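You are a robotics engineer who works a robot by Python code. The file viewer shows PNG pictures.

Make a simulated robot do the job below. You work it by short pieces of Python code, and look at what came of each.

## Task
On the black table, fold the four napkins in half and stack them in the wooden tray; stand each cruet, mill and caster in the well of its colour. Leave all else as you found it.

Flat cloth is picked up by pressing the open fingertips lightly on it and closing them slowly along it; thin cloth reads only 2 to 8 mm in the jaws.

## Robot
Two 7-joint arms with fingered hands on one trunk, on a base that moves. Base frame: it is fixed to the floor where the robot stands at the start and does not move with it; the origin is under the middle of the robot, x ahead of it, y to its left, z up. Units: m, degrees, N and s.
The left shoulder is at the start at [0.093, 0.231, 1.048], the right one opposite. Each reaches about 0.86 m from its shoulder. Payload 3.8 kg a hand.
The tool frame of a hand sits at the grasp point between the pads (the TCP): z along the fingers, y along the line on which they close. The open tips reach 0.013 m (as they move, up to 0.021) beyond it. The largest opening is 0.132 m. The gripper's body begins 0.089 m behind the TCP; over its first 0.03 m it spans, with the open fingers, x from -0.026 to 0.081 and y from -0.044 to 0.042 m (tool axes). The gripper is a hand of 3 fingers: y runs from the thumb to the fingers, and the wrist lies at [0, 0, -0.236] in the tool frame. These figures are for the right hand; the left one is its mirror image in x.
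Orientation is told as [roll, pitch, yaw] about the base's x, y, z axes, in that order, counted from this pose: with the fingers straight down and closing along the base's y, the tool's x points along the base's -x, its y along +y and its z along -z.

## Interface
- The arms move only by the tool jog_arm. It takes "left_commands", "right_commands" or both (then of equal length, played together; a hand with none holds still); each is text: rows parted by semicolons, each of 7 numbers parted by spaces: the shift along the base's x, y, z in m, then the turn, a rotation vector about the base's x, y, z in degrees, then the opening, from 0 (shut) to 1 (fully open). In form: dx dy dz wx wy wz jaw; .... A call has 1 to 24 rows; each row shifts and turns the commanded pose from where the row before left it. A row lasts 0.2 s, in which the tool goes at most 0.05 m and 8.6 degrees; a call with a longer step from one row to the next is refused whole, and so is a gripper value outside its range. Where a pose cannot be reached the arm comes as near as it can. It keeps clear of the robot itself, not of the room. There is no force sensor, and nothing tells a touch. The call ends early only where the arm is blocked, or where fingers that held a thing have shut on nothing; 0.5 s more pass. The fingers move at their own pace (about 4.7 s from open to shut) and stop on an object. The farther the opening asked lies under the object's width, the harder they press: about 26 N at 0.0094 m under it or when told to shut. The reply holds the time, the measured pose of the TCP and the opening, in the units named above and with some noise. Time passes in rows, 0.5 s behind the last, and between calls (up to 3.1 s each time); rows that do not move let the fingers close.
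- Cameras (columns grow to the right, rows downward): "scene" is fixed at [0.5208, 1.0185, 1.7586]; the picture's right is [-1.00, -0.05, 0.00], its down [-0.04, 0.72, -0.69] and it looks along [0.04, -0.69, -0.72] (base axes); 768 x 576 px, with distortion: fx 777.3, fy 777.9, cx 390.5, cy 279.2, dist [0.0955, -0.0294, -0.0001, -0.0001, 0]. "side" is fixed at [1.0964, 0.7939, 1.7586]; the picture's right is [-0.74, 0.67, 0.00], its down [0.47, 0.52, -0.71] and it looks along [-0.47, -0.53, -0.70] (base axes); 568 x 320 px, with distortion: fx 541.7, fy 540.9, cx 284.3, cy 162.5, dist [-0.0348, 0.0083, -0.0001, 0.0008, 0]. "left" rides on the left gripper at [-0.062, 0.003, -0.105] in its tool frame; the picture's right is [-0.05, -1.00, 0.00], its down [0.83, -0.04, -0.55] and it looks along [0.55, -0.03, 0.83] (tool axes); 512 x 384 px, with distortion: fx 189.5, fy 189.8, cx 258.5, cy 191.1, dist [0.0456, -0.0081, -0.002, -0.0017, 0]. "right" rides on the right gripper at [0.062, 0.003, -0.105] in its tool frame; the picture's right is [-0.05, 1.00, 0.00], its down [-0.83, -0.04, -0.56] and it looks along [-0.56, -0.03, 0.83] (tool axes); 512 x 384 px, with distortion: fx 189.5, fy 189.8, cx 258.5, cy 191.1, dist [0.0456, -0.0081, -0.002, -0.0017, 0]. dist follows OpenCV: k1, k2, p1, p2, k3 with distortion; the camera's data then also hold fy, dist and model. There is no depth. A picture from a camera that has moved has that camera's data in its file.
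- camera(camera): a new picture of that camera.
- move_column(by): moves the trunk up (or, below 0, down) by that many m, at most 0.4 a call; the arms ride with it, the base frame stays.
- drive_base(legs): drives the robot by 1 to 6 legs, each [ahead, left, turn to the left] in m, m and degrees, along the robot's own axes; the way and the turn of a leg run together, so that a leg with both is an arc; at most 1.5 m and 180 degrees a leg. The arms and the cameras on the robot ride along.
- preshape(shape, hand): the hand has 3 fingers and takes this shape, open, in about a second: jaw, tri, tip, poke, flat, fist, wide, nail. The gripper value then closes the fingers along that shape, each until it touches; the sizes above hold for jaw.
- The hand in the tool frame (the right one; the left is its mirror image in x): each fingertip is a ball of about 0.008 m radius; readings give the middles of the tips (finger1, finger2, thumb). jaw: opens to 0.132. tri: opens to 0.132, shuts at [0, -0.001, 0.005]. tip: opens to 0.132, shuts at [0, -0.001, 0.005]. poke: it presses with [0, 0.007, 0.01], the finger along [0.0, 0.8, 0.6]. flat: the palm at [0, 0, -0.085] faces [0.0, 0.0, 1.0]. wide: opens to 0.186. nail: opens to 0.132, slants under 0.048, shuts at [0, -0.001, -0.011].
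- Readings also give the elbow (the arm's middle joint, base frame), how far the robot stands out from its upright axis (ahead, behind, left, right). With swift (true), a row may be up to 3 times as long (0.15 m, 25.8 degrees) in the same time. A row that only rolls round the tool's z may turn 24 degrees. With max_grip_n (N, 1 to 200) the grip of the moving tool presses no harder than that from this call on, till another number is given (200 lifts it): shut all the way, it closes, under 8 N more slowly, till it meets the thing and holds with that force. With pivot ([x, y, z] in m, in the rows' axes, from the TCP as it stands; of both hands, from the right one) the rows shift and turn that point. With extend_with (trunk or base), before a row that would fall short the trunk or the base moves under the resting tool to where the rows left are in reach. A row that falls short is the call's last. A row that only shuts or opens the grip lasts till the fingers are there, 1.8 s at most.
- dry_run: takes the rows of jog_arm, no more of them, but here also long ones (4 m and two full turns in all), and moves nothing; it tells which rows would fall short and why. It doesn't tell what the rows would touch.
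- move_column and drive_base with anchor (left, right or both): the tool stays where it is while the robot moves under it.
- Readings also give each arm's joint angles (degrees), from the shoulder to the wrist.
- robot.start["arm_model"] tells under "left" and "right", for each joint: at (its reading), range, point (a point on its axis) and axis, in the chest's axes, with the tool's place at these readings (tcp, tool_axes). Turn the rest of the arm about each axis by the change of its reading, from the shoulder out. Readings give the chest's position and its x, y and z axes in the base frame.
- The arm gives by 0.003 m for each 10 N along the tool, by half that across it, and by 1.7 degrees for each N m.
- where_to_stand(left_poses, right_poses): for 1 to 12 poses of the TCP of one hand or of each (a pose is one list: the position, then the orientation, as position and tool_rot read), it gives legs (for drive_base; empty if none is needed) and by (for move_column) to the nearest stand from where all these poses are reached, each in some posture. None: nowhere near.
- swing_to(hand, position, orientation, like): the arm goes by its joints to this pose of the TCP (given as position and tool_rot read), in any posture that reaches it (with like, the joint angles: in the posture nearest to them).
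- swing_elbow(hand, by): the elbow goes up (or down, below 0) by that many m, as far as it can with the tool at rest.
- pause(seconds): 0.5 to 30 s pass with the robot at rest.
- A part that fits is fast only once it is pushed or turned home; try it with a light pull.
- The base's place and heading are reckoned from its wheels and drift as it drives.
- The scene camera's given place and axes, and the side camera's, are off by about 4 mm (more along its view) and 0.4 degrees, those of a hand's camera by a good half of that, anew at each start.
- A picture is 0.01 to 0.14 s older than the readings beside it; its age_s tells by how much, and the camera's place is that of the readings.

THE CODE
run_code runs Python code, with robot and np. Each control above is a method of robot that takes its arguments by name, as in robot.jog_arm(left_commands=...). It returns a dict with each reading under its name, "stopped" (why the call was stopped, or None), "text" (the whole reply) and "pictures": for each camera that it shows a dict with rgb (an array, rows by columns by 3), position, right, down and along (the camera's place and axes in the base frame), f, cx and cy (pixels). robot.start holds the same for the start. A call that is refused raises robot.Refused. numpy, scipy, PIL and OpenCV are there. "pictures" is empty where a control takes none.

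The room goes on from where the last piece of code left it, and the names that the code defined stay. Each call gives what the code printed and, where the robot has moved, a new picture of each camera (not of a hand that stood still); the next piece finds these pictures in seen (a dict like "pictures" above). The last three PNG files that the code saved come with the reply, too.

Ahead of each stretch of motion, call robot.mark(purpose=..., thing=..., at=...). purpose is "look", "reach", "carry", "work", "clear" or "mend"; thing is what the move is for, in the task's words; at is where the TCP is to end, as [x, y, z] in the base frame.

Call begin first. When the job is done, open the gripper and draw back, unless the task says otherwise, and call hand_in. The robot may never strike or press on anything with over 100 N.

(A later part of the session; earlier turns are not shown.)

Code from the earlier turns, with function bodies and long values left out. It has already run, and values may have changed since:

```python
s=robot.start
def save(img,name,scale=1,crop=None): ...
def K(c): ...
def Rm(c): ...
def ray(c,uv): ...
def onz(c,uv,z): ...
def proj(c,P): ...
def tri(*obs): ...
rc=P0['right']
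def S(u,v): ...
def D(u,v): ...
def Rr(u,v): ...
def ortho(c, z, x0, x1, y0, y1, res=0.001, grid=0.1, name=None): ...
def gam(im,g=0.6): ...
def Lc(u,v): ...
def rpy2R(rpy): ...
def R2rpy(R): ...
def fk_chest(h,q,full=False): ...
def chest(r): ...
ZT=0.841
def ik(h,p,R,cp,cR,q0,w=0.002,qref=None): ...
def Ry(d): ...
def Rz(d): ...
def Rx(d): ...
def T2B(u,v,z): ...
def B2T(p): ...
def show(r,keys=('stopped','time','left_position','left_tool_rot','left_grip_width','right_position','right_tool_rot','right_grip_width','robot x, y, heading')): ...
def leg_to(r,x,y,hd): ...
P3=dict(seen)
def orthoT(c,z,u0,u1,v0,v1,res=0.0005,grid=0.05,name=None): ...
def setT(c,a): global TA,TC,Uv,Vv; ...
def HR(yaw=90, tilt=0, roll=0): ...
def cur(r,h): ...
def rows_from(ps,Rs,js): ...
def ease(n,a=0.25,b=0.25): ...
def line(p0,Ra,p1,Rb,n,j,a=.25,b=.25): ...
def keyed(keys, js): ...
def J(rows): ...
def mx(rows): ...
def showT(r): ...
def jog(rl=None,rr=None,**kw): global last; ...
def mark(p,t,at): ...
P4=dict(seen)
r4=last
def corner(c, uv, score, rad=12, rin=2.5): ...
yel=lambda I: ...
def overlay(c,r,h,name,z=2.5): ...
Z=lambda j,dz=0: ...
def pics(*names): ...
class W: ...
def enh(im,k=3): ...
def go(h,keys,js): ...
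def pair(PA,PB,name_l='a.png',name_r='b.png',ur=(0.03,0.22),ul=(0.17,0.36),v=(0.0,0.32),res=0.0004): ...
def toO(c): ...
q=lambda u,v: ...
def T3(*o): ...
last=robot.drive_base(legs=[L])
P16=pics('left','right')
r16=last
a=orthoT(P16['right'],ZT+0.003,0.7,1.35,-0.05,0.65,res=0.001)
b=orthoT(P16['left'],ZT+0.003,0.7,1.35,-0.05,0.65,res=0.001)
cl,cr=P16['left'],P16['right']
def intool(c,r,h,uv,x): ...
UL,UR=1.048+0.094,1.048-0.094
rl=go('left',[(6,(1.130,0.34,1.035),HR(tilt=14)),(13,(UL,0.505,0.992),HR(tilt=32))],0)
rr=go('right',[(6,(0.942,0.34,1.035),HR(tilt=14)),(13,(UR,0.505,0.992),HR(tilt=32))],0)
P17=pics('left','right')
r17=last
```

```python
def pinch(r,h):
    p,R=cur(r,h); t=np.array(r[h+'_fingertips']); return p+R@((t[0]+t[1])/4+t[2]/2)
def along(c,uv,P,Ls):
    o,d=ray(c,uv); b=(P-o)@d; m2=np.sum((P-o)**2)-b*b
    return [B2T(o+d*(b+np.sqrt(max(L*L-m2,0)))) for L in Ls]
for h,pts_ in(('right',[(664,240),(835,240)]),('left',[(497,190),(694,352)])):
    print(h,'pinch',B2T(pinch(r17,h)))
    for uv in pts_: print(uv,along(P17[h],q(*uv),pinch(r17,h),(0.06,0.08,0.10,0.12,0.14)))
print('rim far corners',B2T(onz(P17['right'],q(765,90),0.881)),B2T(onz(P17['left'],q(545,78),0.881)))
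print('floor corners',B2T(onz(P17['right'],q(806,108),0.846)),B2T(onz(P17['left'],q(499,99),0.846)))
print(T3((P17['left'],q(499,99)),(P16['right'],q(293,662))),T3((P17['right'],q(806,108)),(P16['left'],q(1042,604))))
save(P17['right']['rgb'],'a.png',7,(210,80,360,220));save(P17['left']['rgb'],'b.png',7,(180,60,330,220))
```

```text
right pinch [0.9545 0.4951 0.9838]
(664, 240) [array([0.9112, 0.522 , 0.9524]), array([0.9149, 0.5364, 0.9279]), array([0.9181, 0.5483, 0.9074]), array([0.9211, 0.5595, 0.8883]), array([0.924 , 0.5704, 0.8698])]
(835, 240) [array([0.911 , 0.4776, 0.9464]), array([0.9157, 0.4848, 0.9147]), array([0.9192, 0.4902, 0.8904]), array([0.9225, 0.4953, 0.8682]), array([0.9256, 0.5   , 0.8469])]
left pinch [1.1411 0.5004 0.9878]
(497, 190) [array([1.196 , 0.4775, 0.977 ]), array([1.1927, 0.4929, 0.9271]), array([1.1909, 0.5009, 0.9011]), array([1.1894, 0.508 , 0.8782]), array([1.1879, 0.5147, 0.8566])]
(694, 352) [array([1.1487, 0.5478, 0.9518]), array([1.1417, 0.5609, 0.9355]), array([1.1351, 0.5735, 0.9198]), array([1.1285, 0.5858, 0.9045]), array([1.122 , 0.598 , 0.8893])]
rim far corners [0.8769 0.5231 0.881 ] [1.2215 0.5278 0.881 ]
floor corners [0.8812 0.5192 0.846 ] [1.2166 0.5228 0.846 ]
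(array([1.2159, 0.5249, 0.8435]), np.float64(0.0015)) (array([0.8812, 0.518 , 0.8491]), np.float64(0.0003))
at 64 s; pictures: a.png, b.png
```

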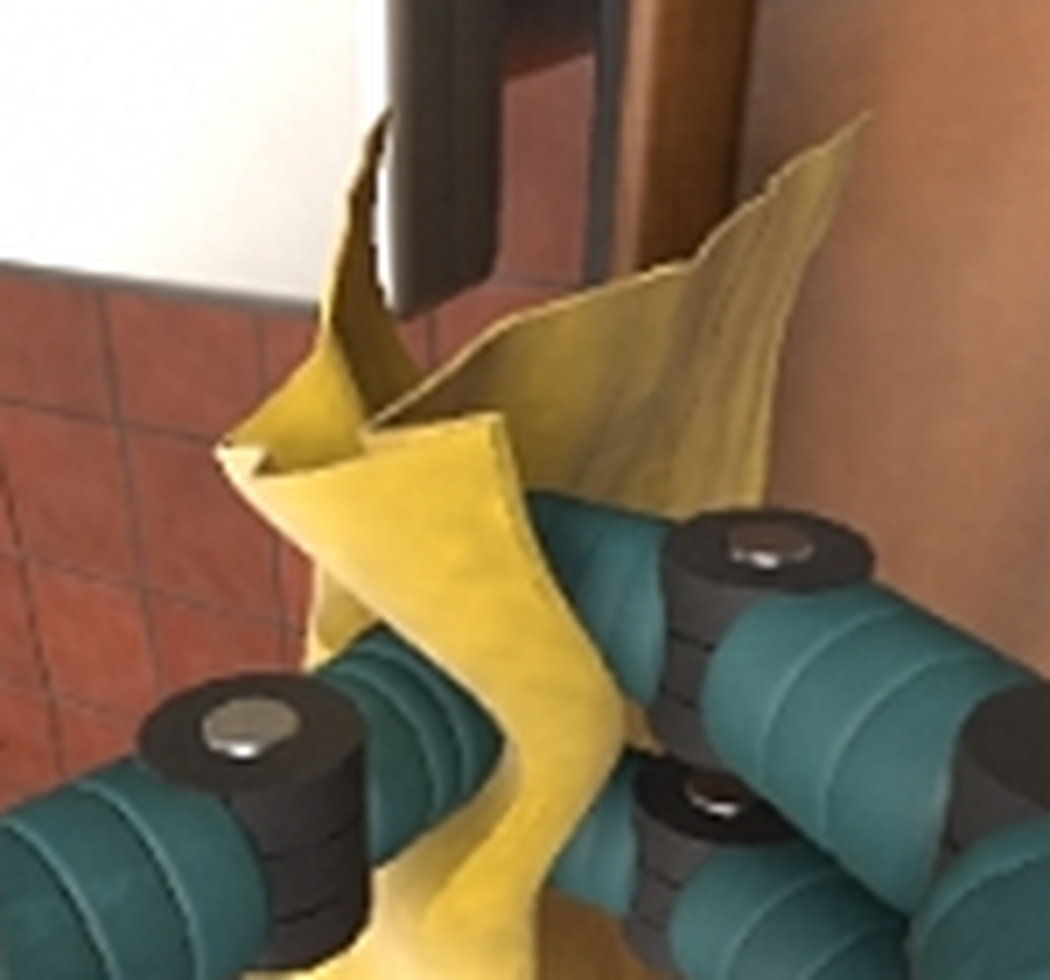

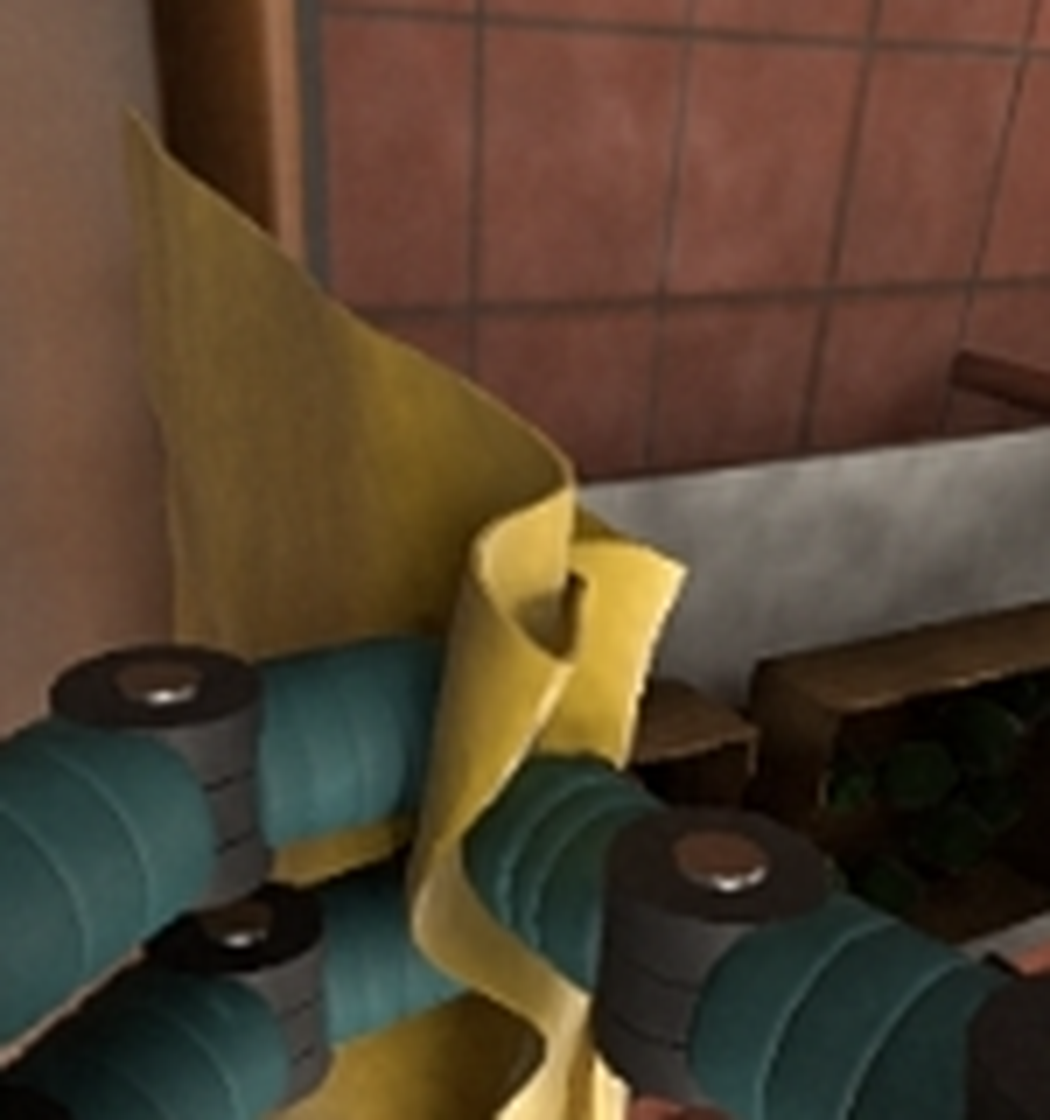

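```python
rl=go('left',[(3,(UL,0.499,0.965),HR(tilt=32)),(6,(UL,0.480,0.936),HR(tilt=31)),(9,(UL,0.455,0.912),HR(tilt=30))],0)
rr=go('right',[(3,(UR,0.502,0.965),HR(tilt=32)),(6,(UR,0.483,0.936),HR(tilt=31)),(9,(UR,0.458,0.912),HR(tilt=30))],0)
r=jog(rl,rr)
P18=pics('left','right'); r18=last
save(P18['right']['rgb'],'a.png',2.5);save(P18['left']['rgb'],'b.png',2.5)
```

```text
t 66.2 stopped None base [1.4622, 0.7267, -99.0] T [ 1.0198 -0.2829] chest [1.457, 0.6743, 1.0286]
left [1.1426 0.4551 0.9119] rpy(T) [-30.3  -0.1  89.8] w 0.0055 q [134.9, 48.8, -97.5, 70.5, -91.7, 64.1, 52.9]
    tips [[-0.0109, 0.014, 0.001], [0.0116, 0.0111, 0.0044], [0.0006, 0.0, 0.0006]]
right [0.9538 0.4577 0.9123] rpy(T) [-30.3   0.2  89.7] w 0.0055 q [127.1, 43.6, -81.1, 67.0, 76.4, -74.4, -124.7]
    tips [[0.0123, 0.0177, 0.0039], [-0.0113, 0.0173, 0.0039], [-0.0005, 0.0071, -0.0009]]
at 66 s; pictures: scene, right, left, side, a.png, b.png
```

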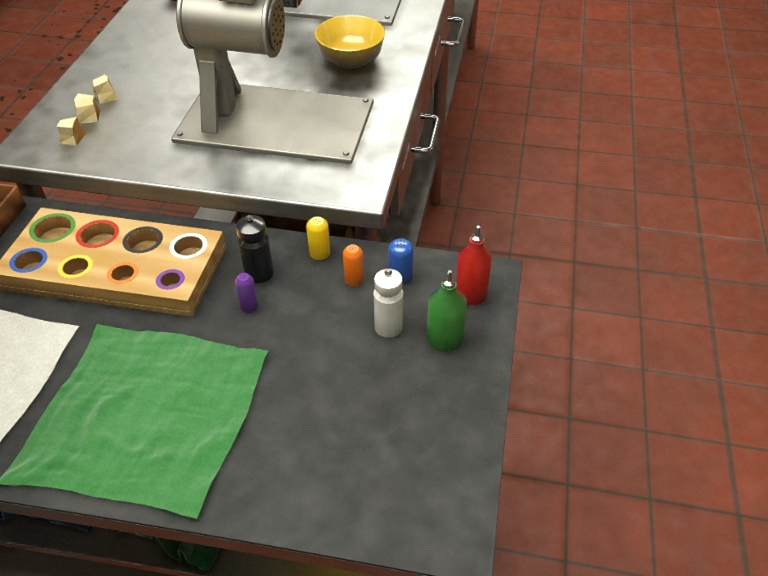

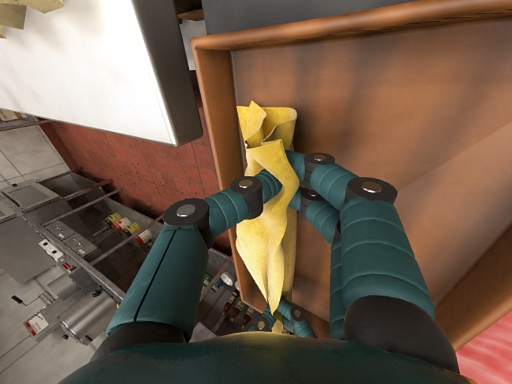

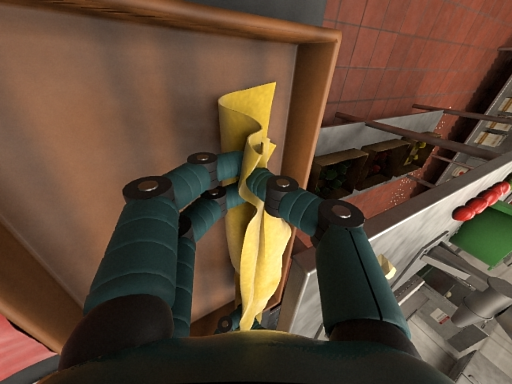

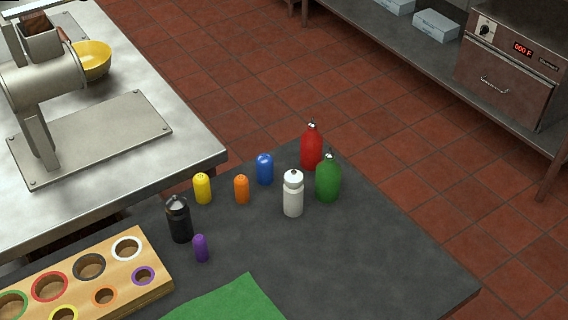

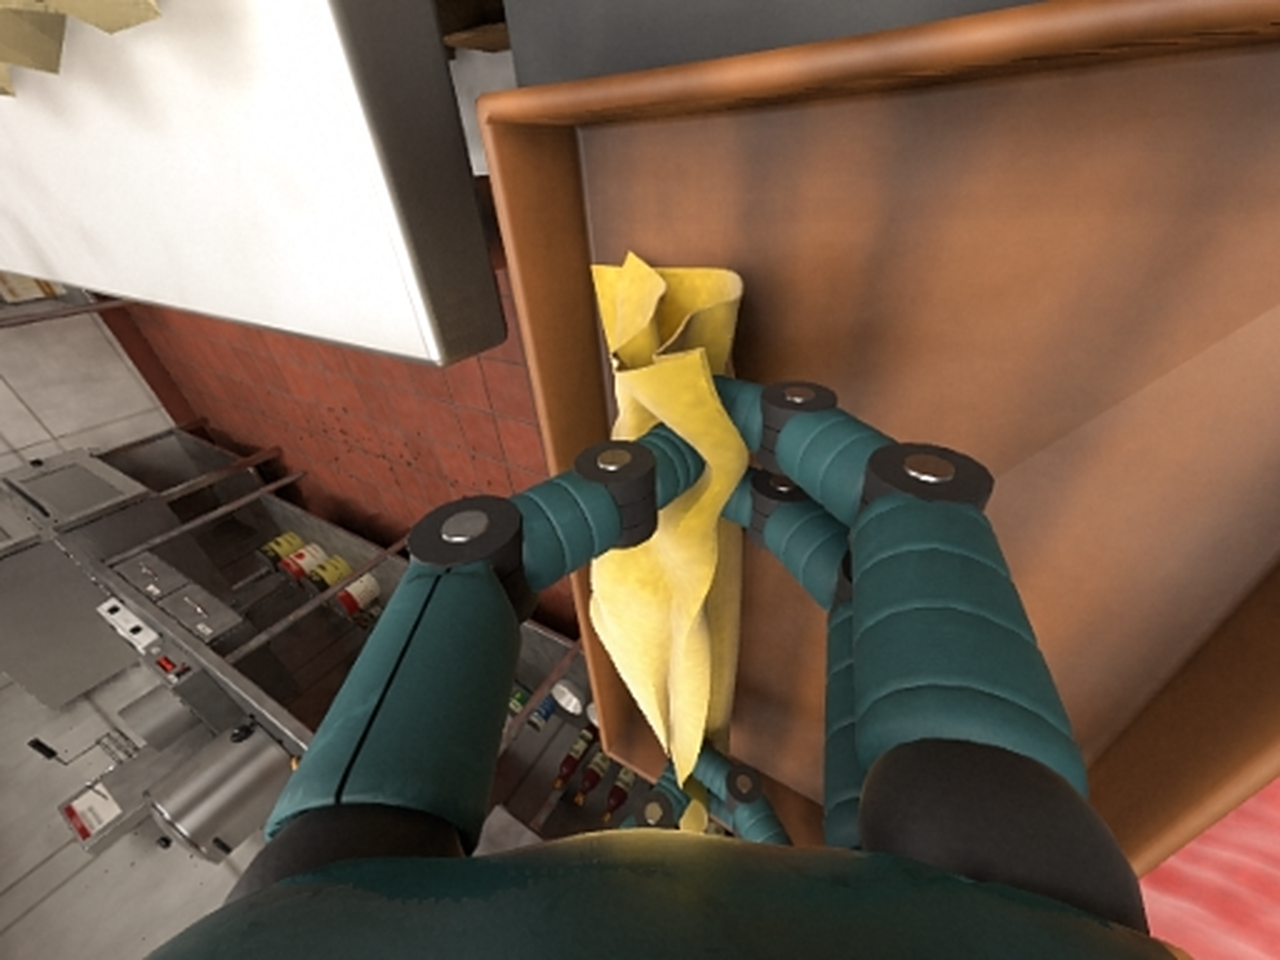

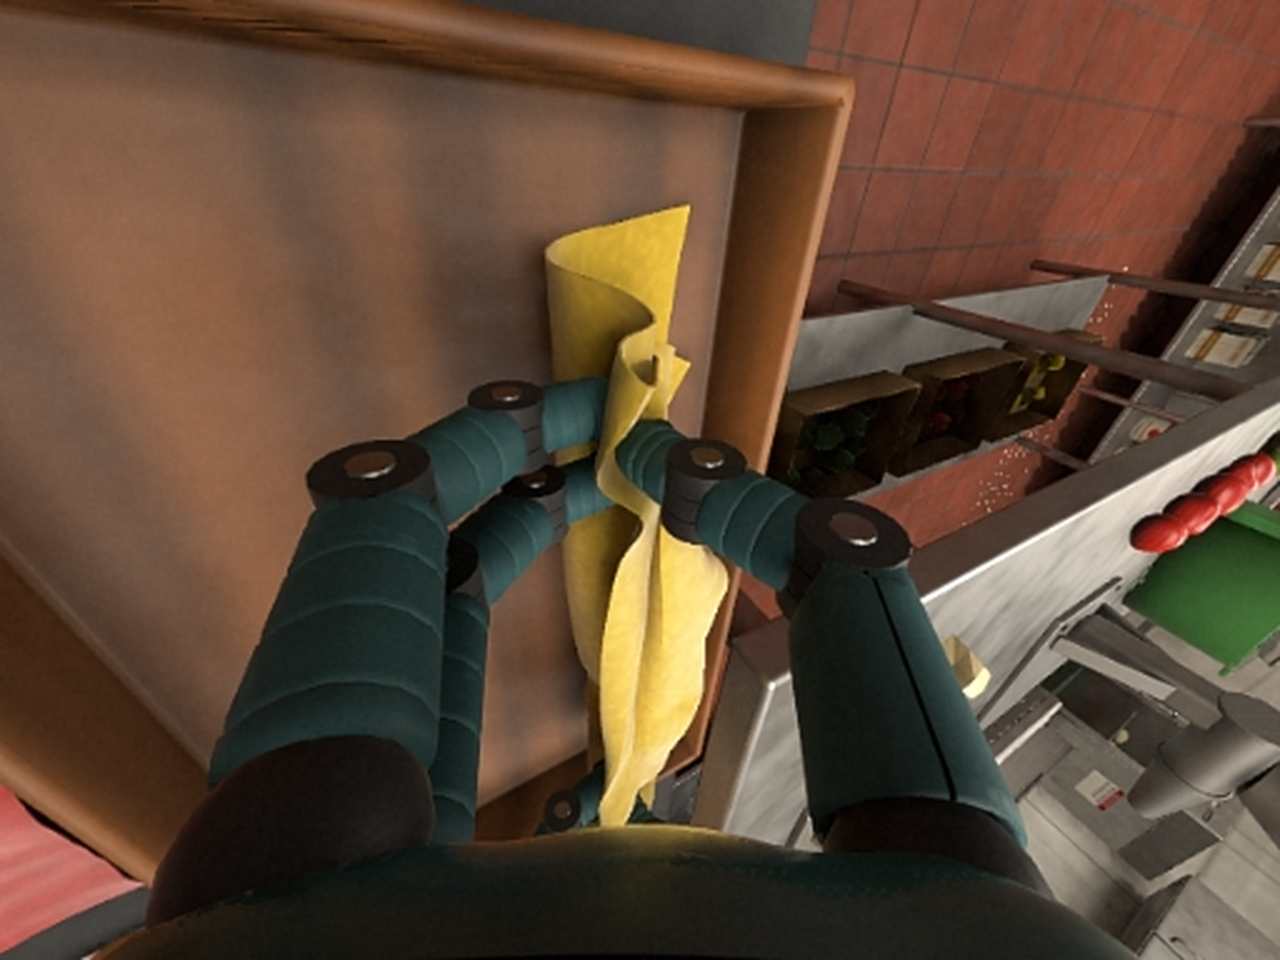

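```python
rl=go('left',[(6,(UL,0.410,0.882),HR(tilt=30))],0)
rr=go('right',[(6,(UR,0.412,0.880),HR(tilt=30))],0)
r=jog(rl,rr)
P19=pics('left','right'); r19=last
save(P19['right']['rgb'],'a.png',2.5);save(P19['left']['rgb'],'b.png',2.5)
a=orthoT(P19['right'],0.85,0.86,1.1,0.3,0.56,res=0.0004);b=orthoT(P19['left'],0.85,1.0,1.24,0.3,0.56,res=0.0004)
save(np.hstack([b,a]),'c.png')
```

```text
t 67.7 stopped None base [1.4622, 0.7267, -99.0] T [ 1.0198 -0.2829] chest [1.457, 0.6744, 1.0286]
left [1.1418 0.4101 0.8821] rpy(T) [-29.9   0.   89.8] w 0.0055 q [134.5, 54.0, -99.2, 85.7, -97.1, 62.9, 64.1]
    tips [[-0.0109, 0.014, 0.001], [0.0116, 0.0111, 0.0044], [0.0006, 0.0, 0.0006]]
right [0.9537 0.4123 0.8798] rpy(T) [-30.   -0.3  90.2] w 0.0055 q [124.1, 49.3, -81.6, 83.2, 72.9, -74.4, -114.3]
    tips [[0.0123, 0.0177, 0.0039], [-0.0113, 0.0173, 0.0039], [-0.0005, 0.0071, -0.0009]]
at 68 s; pictures: scene, right, left, side, a.png, b.png, c.png
```

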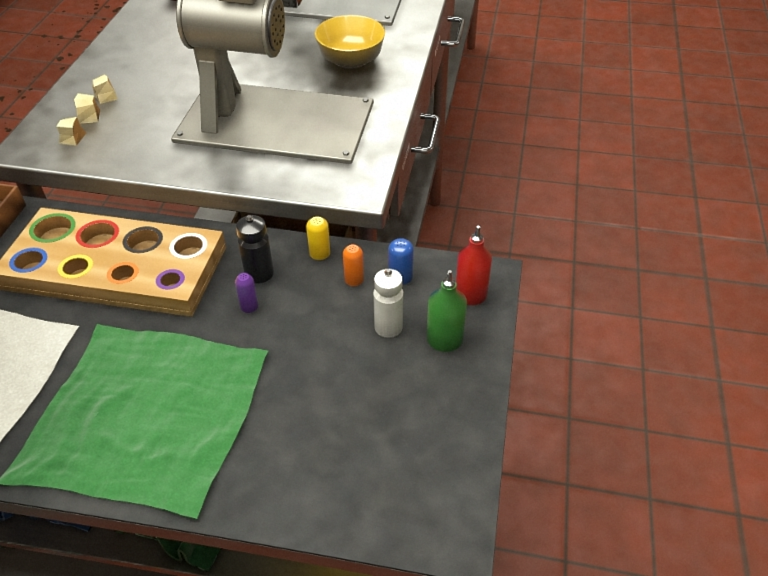

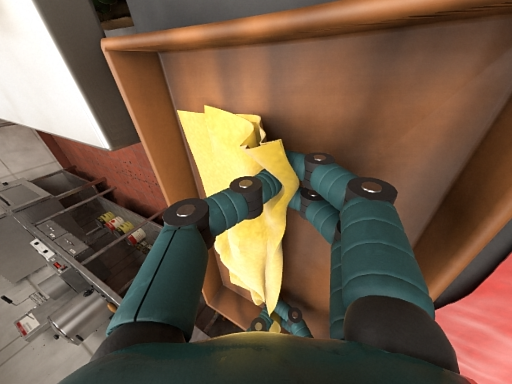

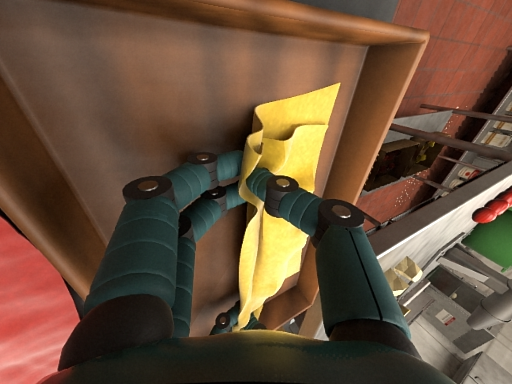

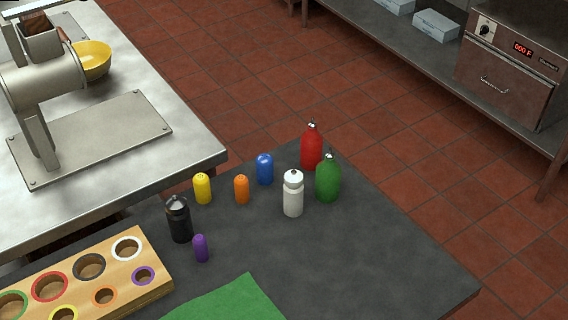

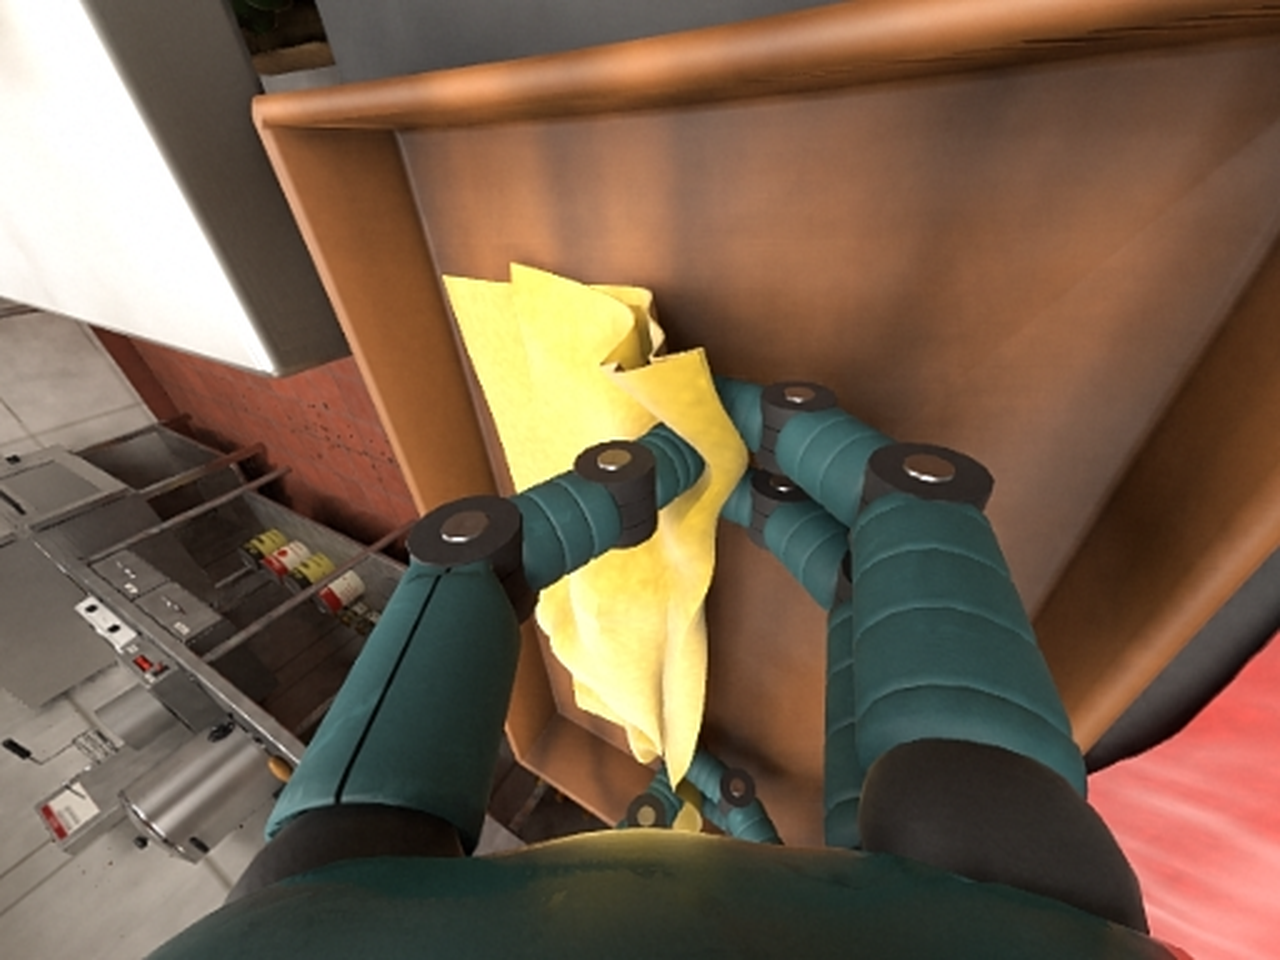

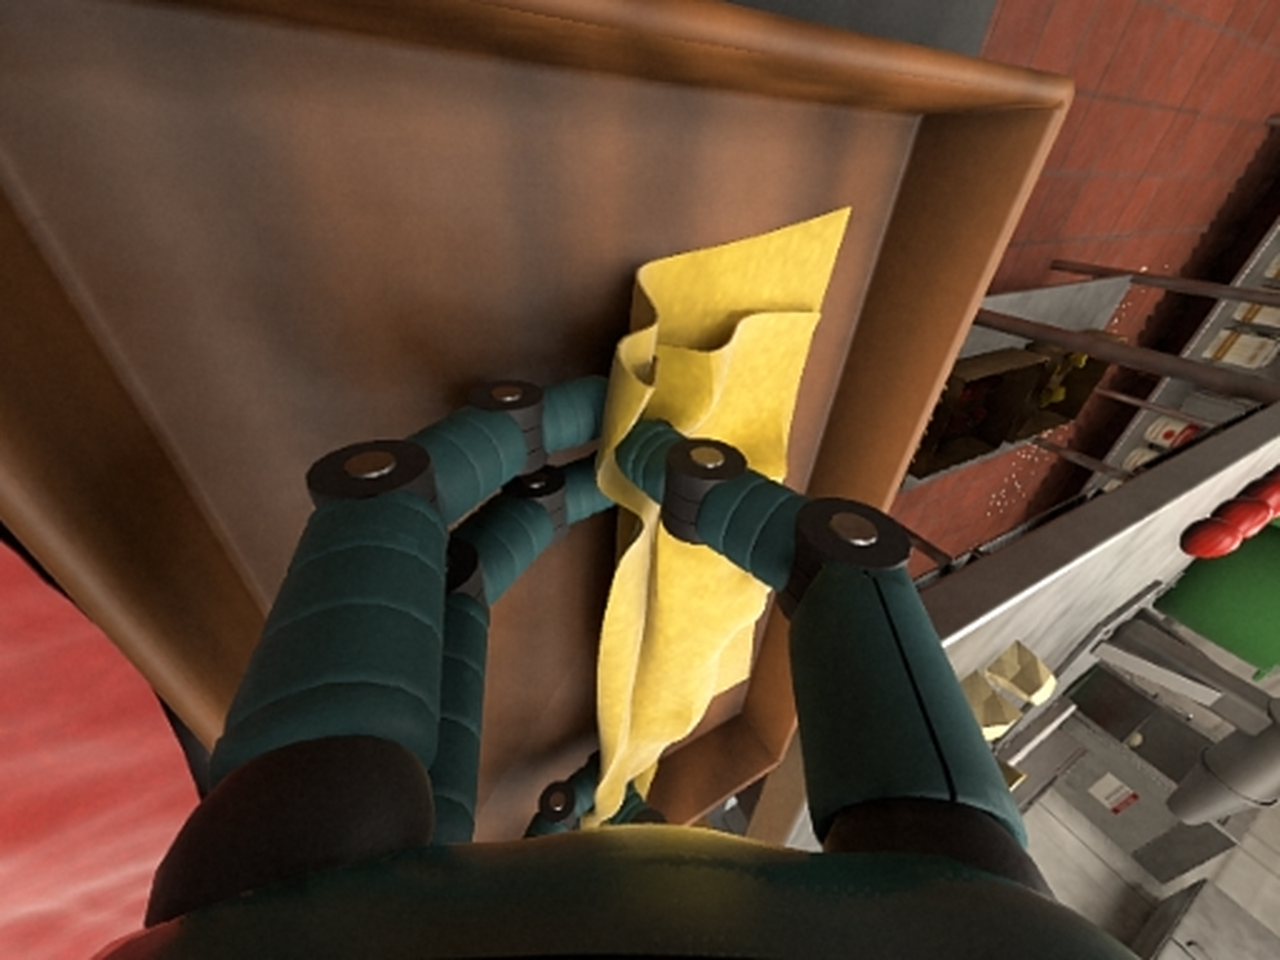

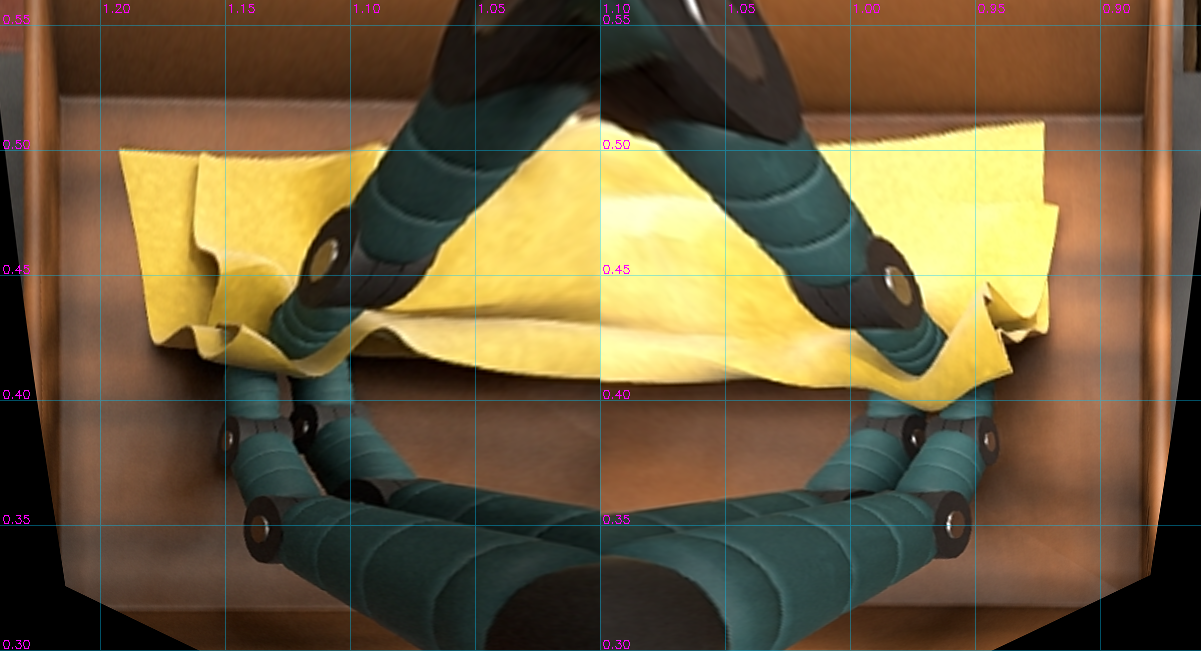

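```python
mark('clear','yellow napkin',T2B(UR,0.40,0.88))
W1=0.036/0.132
rl=go('left',[(3,(UL+0.004,0.394,0.880),HR(tilt=30)),(4,(UL+0.004,0.394,0.880),HR(tilt=30))],[0,0,0,W1])+[Z(W1)]
rr=go('right',[(3,(UR,0.412,0.878),HR(tilt=30)),(4,(UR,0.412,0.878),HR(tilt=30))],[0,0,0,W1])+[Z(W1)]
r=jog(rl,rr)
P20=pics('left','right'); r20=last
save(P20['right']['rgb'],'a.png',2.5);save(P20['left']['rgb'],'b.png',2.5)
def trayview(P,z=0.85,name='c.png'):
    a=orthoT(P['right'],z,0.86,1.12,0.3,0.56,res=0.0004);b=orthoT(P['left'],z,0.98,1.24,0.3,0.56,res=0.0004)
    save(np.hstack([b,a]),name)
trayview(P20)
```

```text
t 69.3 stopped None base [1.4622, 0.7267, -99.0] T [ 1.0198 -0.2829] chest [1.4571, 0.6746, 1.0292]
left [1.1461 0.3942 0.8802] rpy(T) [-29.9   0.   90.3] w 0.0374 q [135.7, 56.0, -100.8, 90.5, -98.0, 62.6, 67.7]
    tips [[-0.0125, 0.0255, 0.005], [0.0128, 0.0268, 0.0048], [0.0, -0.0268, 0.0034]]
right [0.9537 0.4124 0.8781] rpy(T) [-30.1   0.2  89.7] w 0.0365 q [124.1, 48.8, -81.9, 82.9, 72.5, -74.7, -113.7]
    tips [[0.0111, 0.026, 0.0051], [-0.0116, 0.0263, 0.0048], [-0.0001, -0.0271, 0.0049]]
at 69 s; pictures: scene, right, left, side, a.png, b.png, c.png
```

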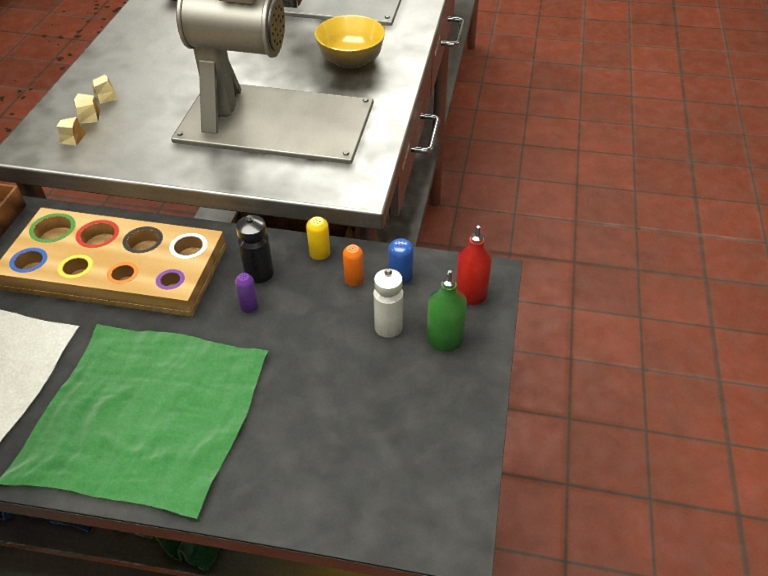

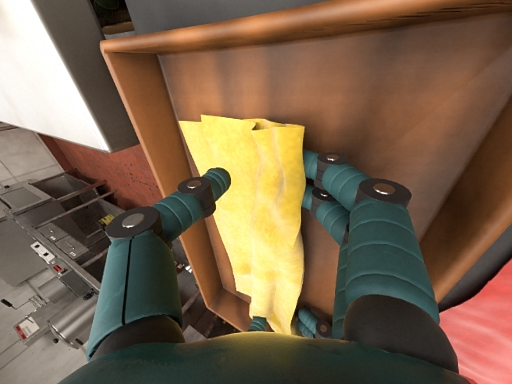

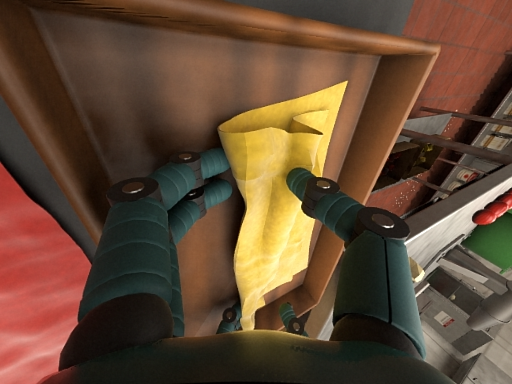

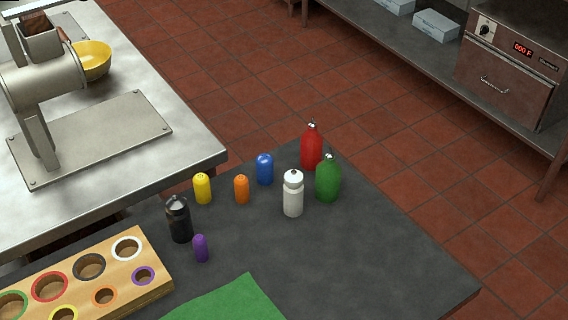

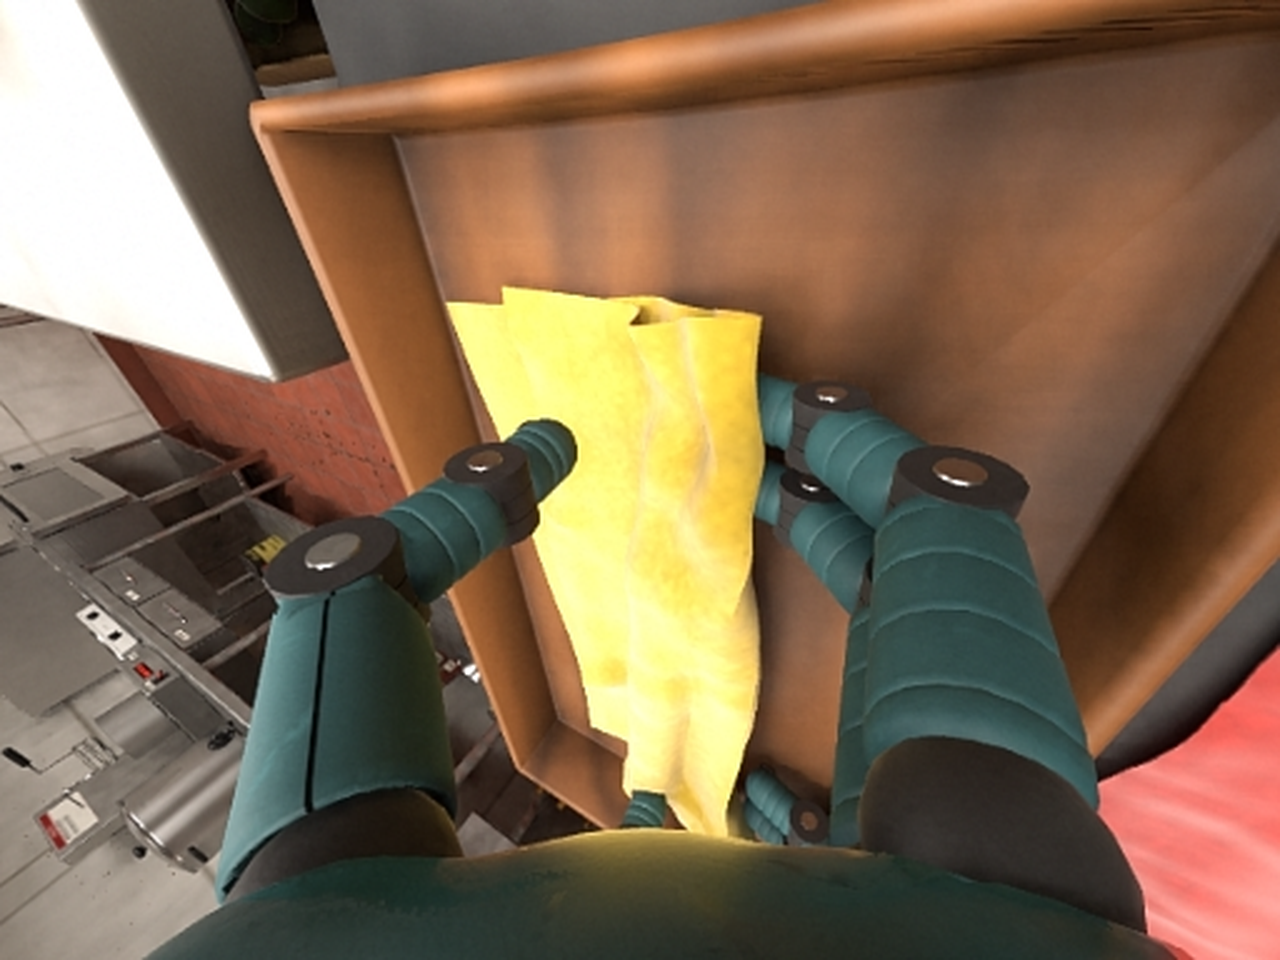

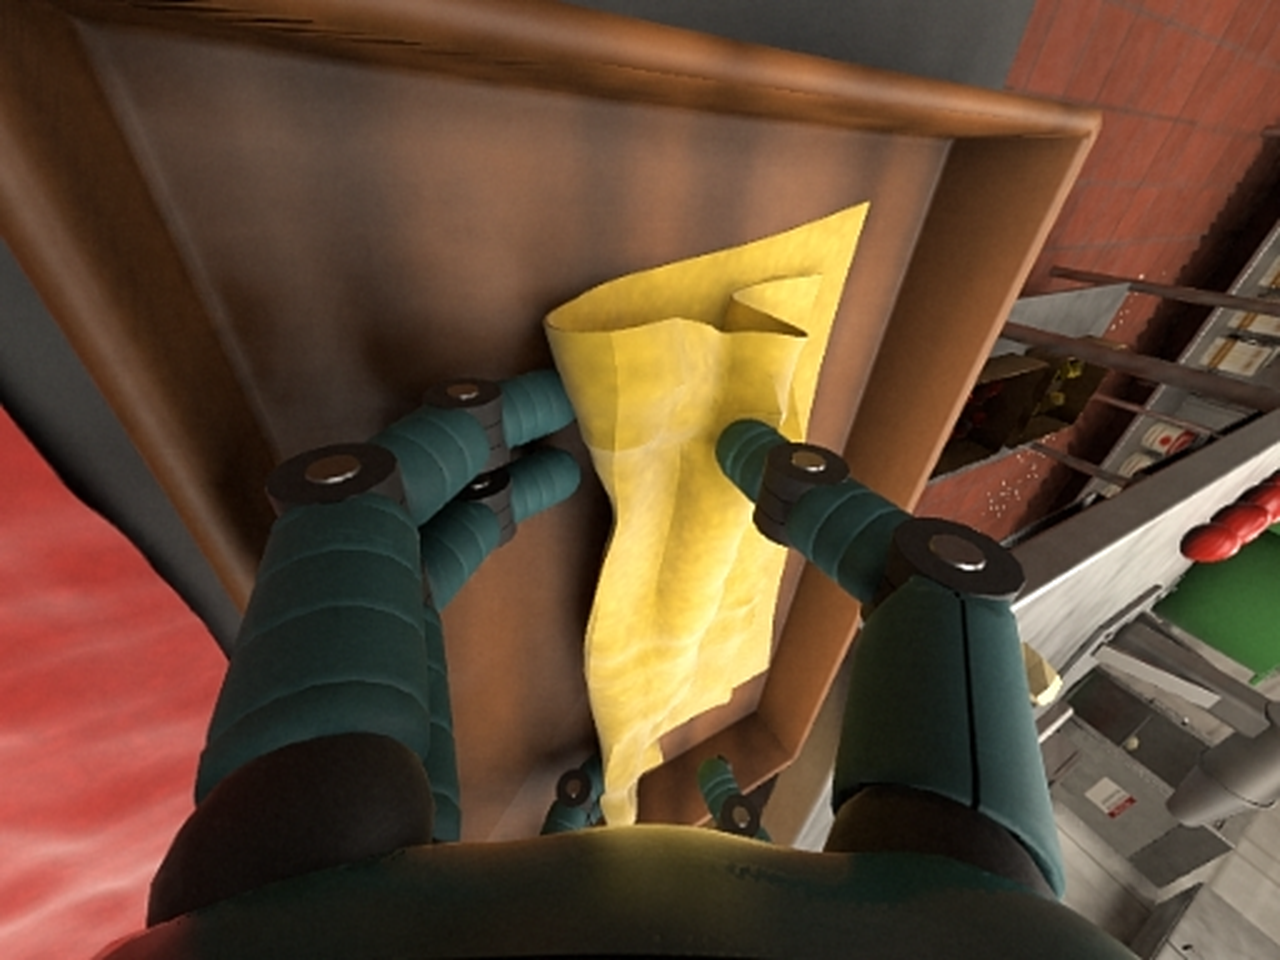

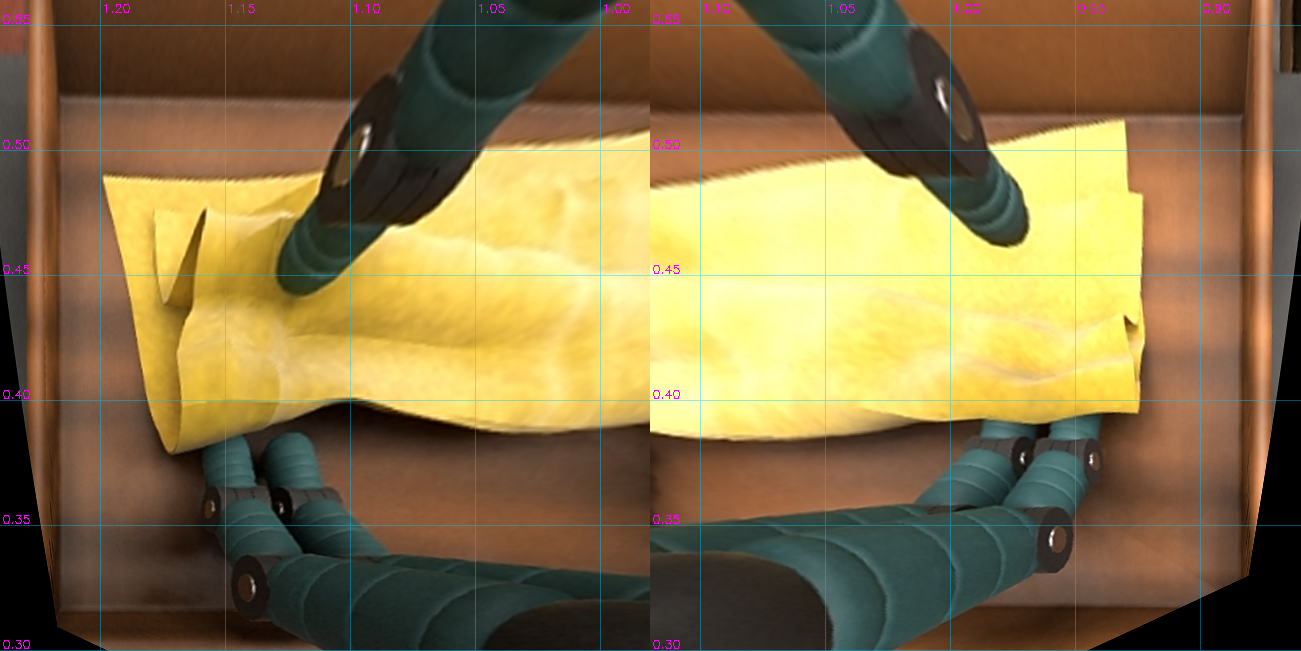

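```python
print(T3((P17['left'],q(499,99)),(P18['left'],q(745,110)),(P19['left'],q(921,115)),(P20['left'],q(951,140))))
print(T3((P17['right'],q(806,108)),(P18['right'],q(577,127)),(P19['right'],q(397,131)),(P20['right'],q(394,136))))
print('bottom corner R',T3((P18['right'],q(591,266)),(P19['right'],q(443,275))))
print('bottom corner L',T3((P18['left'],q(689,205)),(P19['left'],q(850,206))))
print('top R corner',T3((P20['right'],q(502,286)),(P20['left'],q(731,689))))
print('bot R corner',T3((P20['right'],q(447,302)),(P20['left'],q(769,668))))
def contrast(im,lo=120): return np.clip((im[...,2:3].astype(float)-30)*1.6,0,255).astype('u1').repeat(3,2)
save(contrast(P20['right']['rgb']),'a.png',5,(160,100,340,340));save(P20['left']['rgb'],'b.png',5,(200,70,380,340))
```

```text
(array([1.2163, 0.5217, 0.8496]), np.float64(0.0002))
(array([0.8823, 0.5194, 0.8451]), np.float64(0.0011))
bottom corner R (array([0.9249, 0.5238, 0.8398]), np.float64(0.0004))
bottom corner L (array([1.1913, 0.5077, 0.8436]), np.float64(0.0007))
top R corner (array([0.9249, 0.4899, 0.8446]), np.float64(0.0014))
bot R corner (array([0.9319, 0.5181, 0.8471]), np.float64(0.0019))
at 69 s; pictures: a.png, b.png
```

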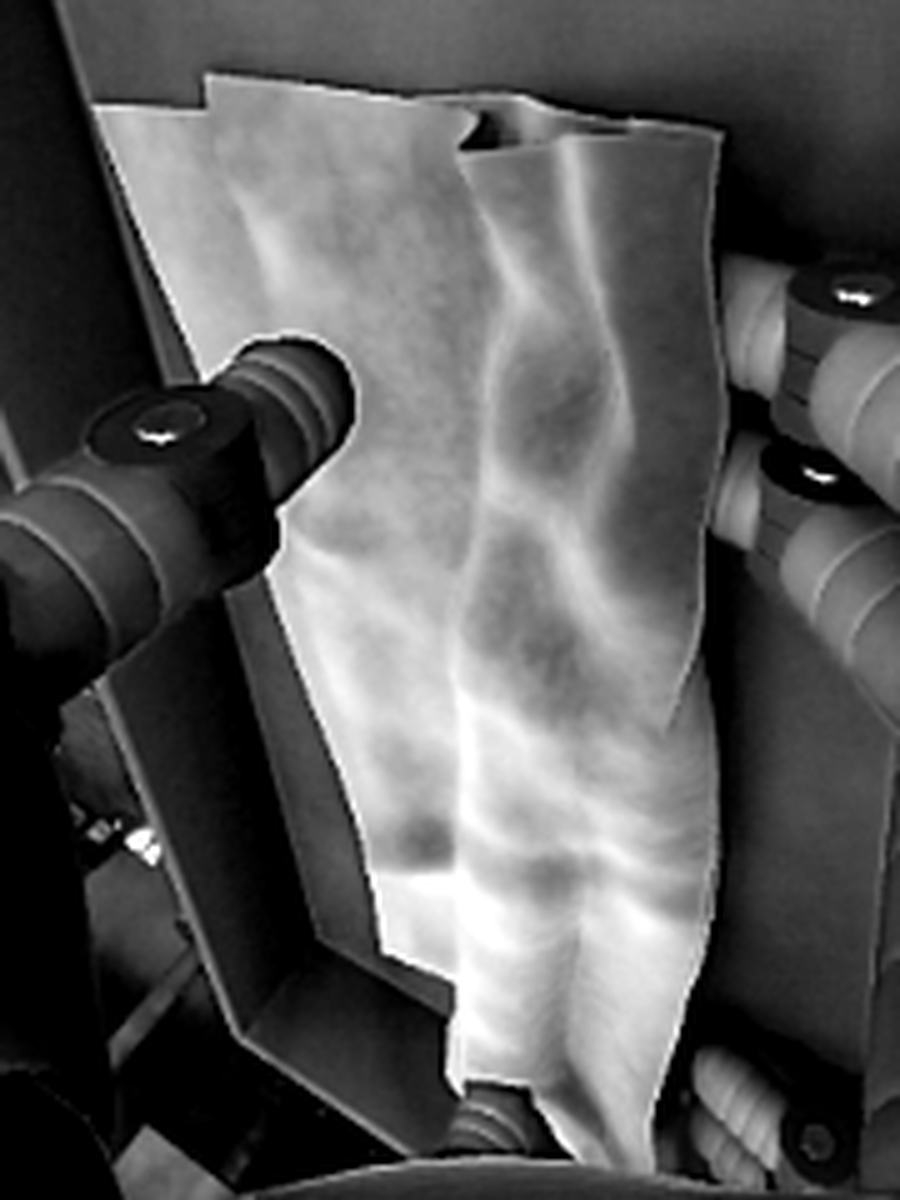

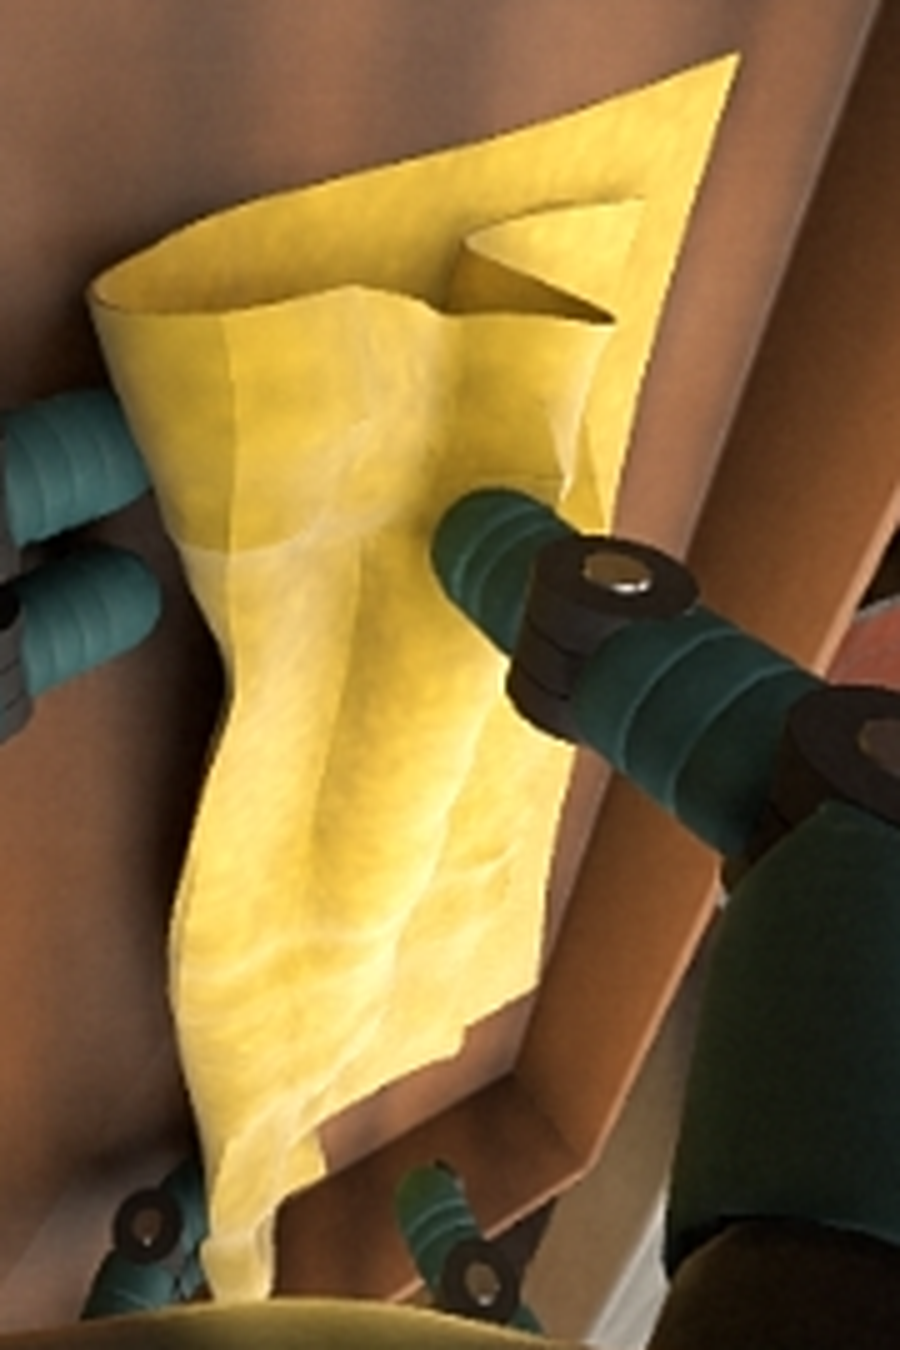

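```python
mark('work','yellow napkin',T2B(0.955,0.475,0.905))
rl=go('left',[(3,(1.146,0.386,0.885),HR(tilt=25)),(6,(1.142,0.40,0.912),HR(tilt=25)),(10,(1.135,0.4565,0.912),HR(tilt=25))],W1)
rr=go('right',[(3,(0.954,0.392,0.880),HR(tilt=25)),(6,(0.954,0.405,0.908),HR(tilt=25)),(10,(0.955,0.472,0.908),HR(tilt=25))],W1)
r=jog(rl,rr)
P21=pics('left','right'); r21=last
save(P21['right']['rgb'],'a.png',2.5);save(P21['left']['rgb'],'b.png',2.5)
trayview(P21)
```

```text
t 71.8 stopped None base [1.4622, 0.7267, -99.0] T [ 1.0198 -0.2829] chest [1.4572, 0.6749, 1.0298]
left [1.1343 0.4558 0.9116] rpy(T) [-25.    0.2  89.9] w 0.0377 q [134.1, 44.4, -95.8, 61.4, -85.7, 68.7, 46.2]
    tips [[-0.0125, 0.0255, 0.005], [0.0128, 0.0268, 0.0048], [0.0, -0.0268, 0.0034]]
right [0.9551 0.4713 0.908 ] rpy(T) [-24.8   0.   90.2] w 0.0365 q [127.0, 37.5, -79.3, 52.4, 81.5, -77.0, -135.2]
    tips [[0.0111, 0.026, 0.0051], [-0.0116, 0.0263, 0.0048], [-0.0001, -0.0271, 0.0049]]
at 72 s; pictures: scene, right, left, side, a.png, b.png, c.png
```

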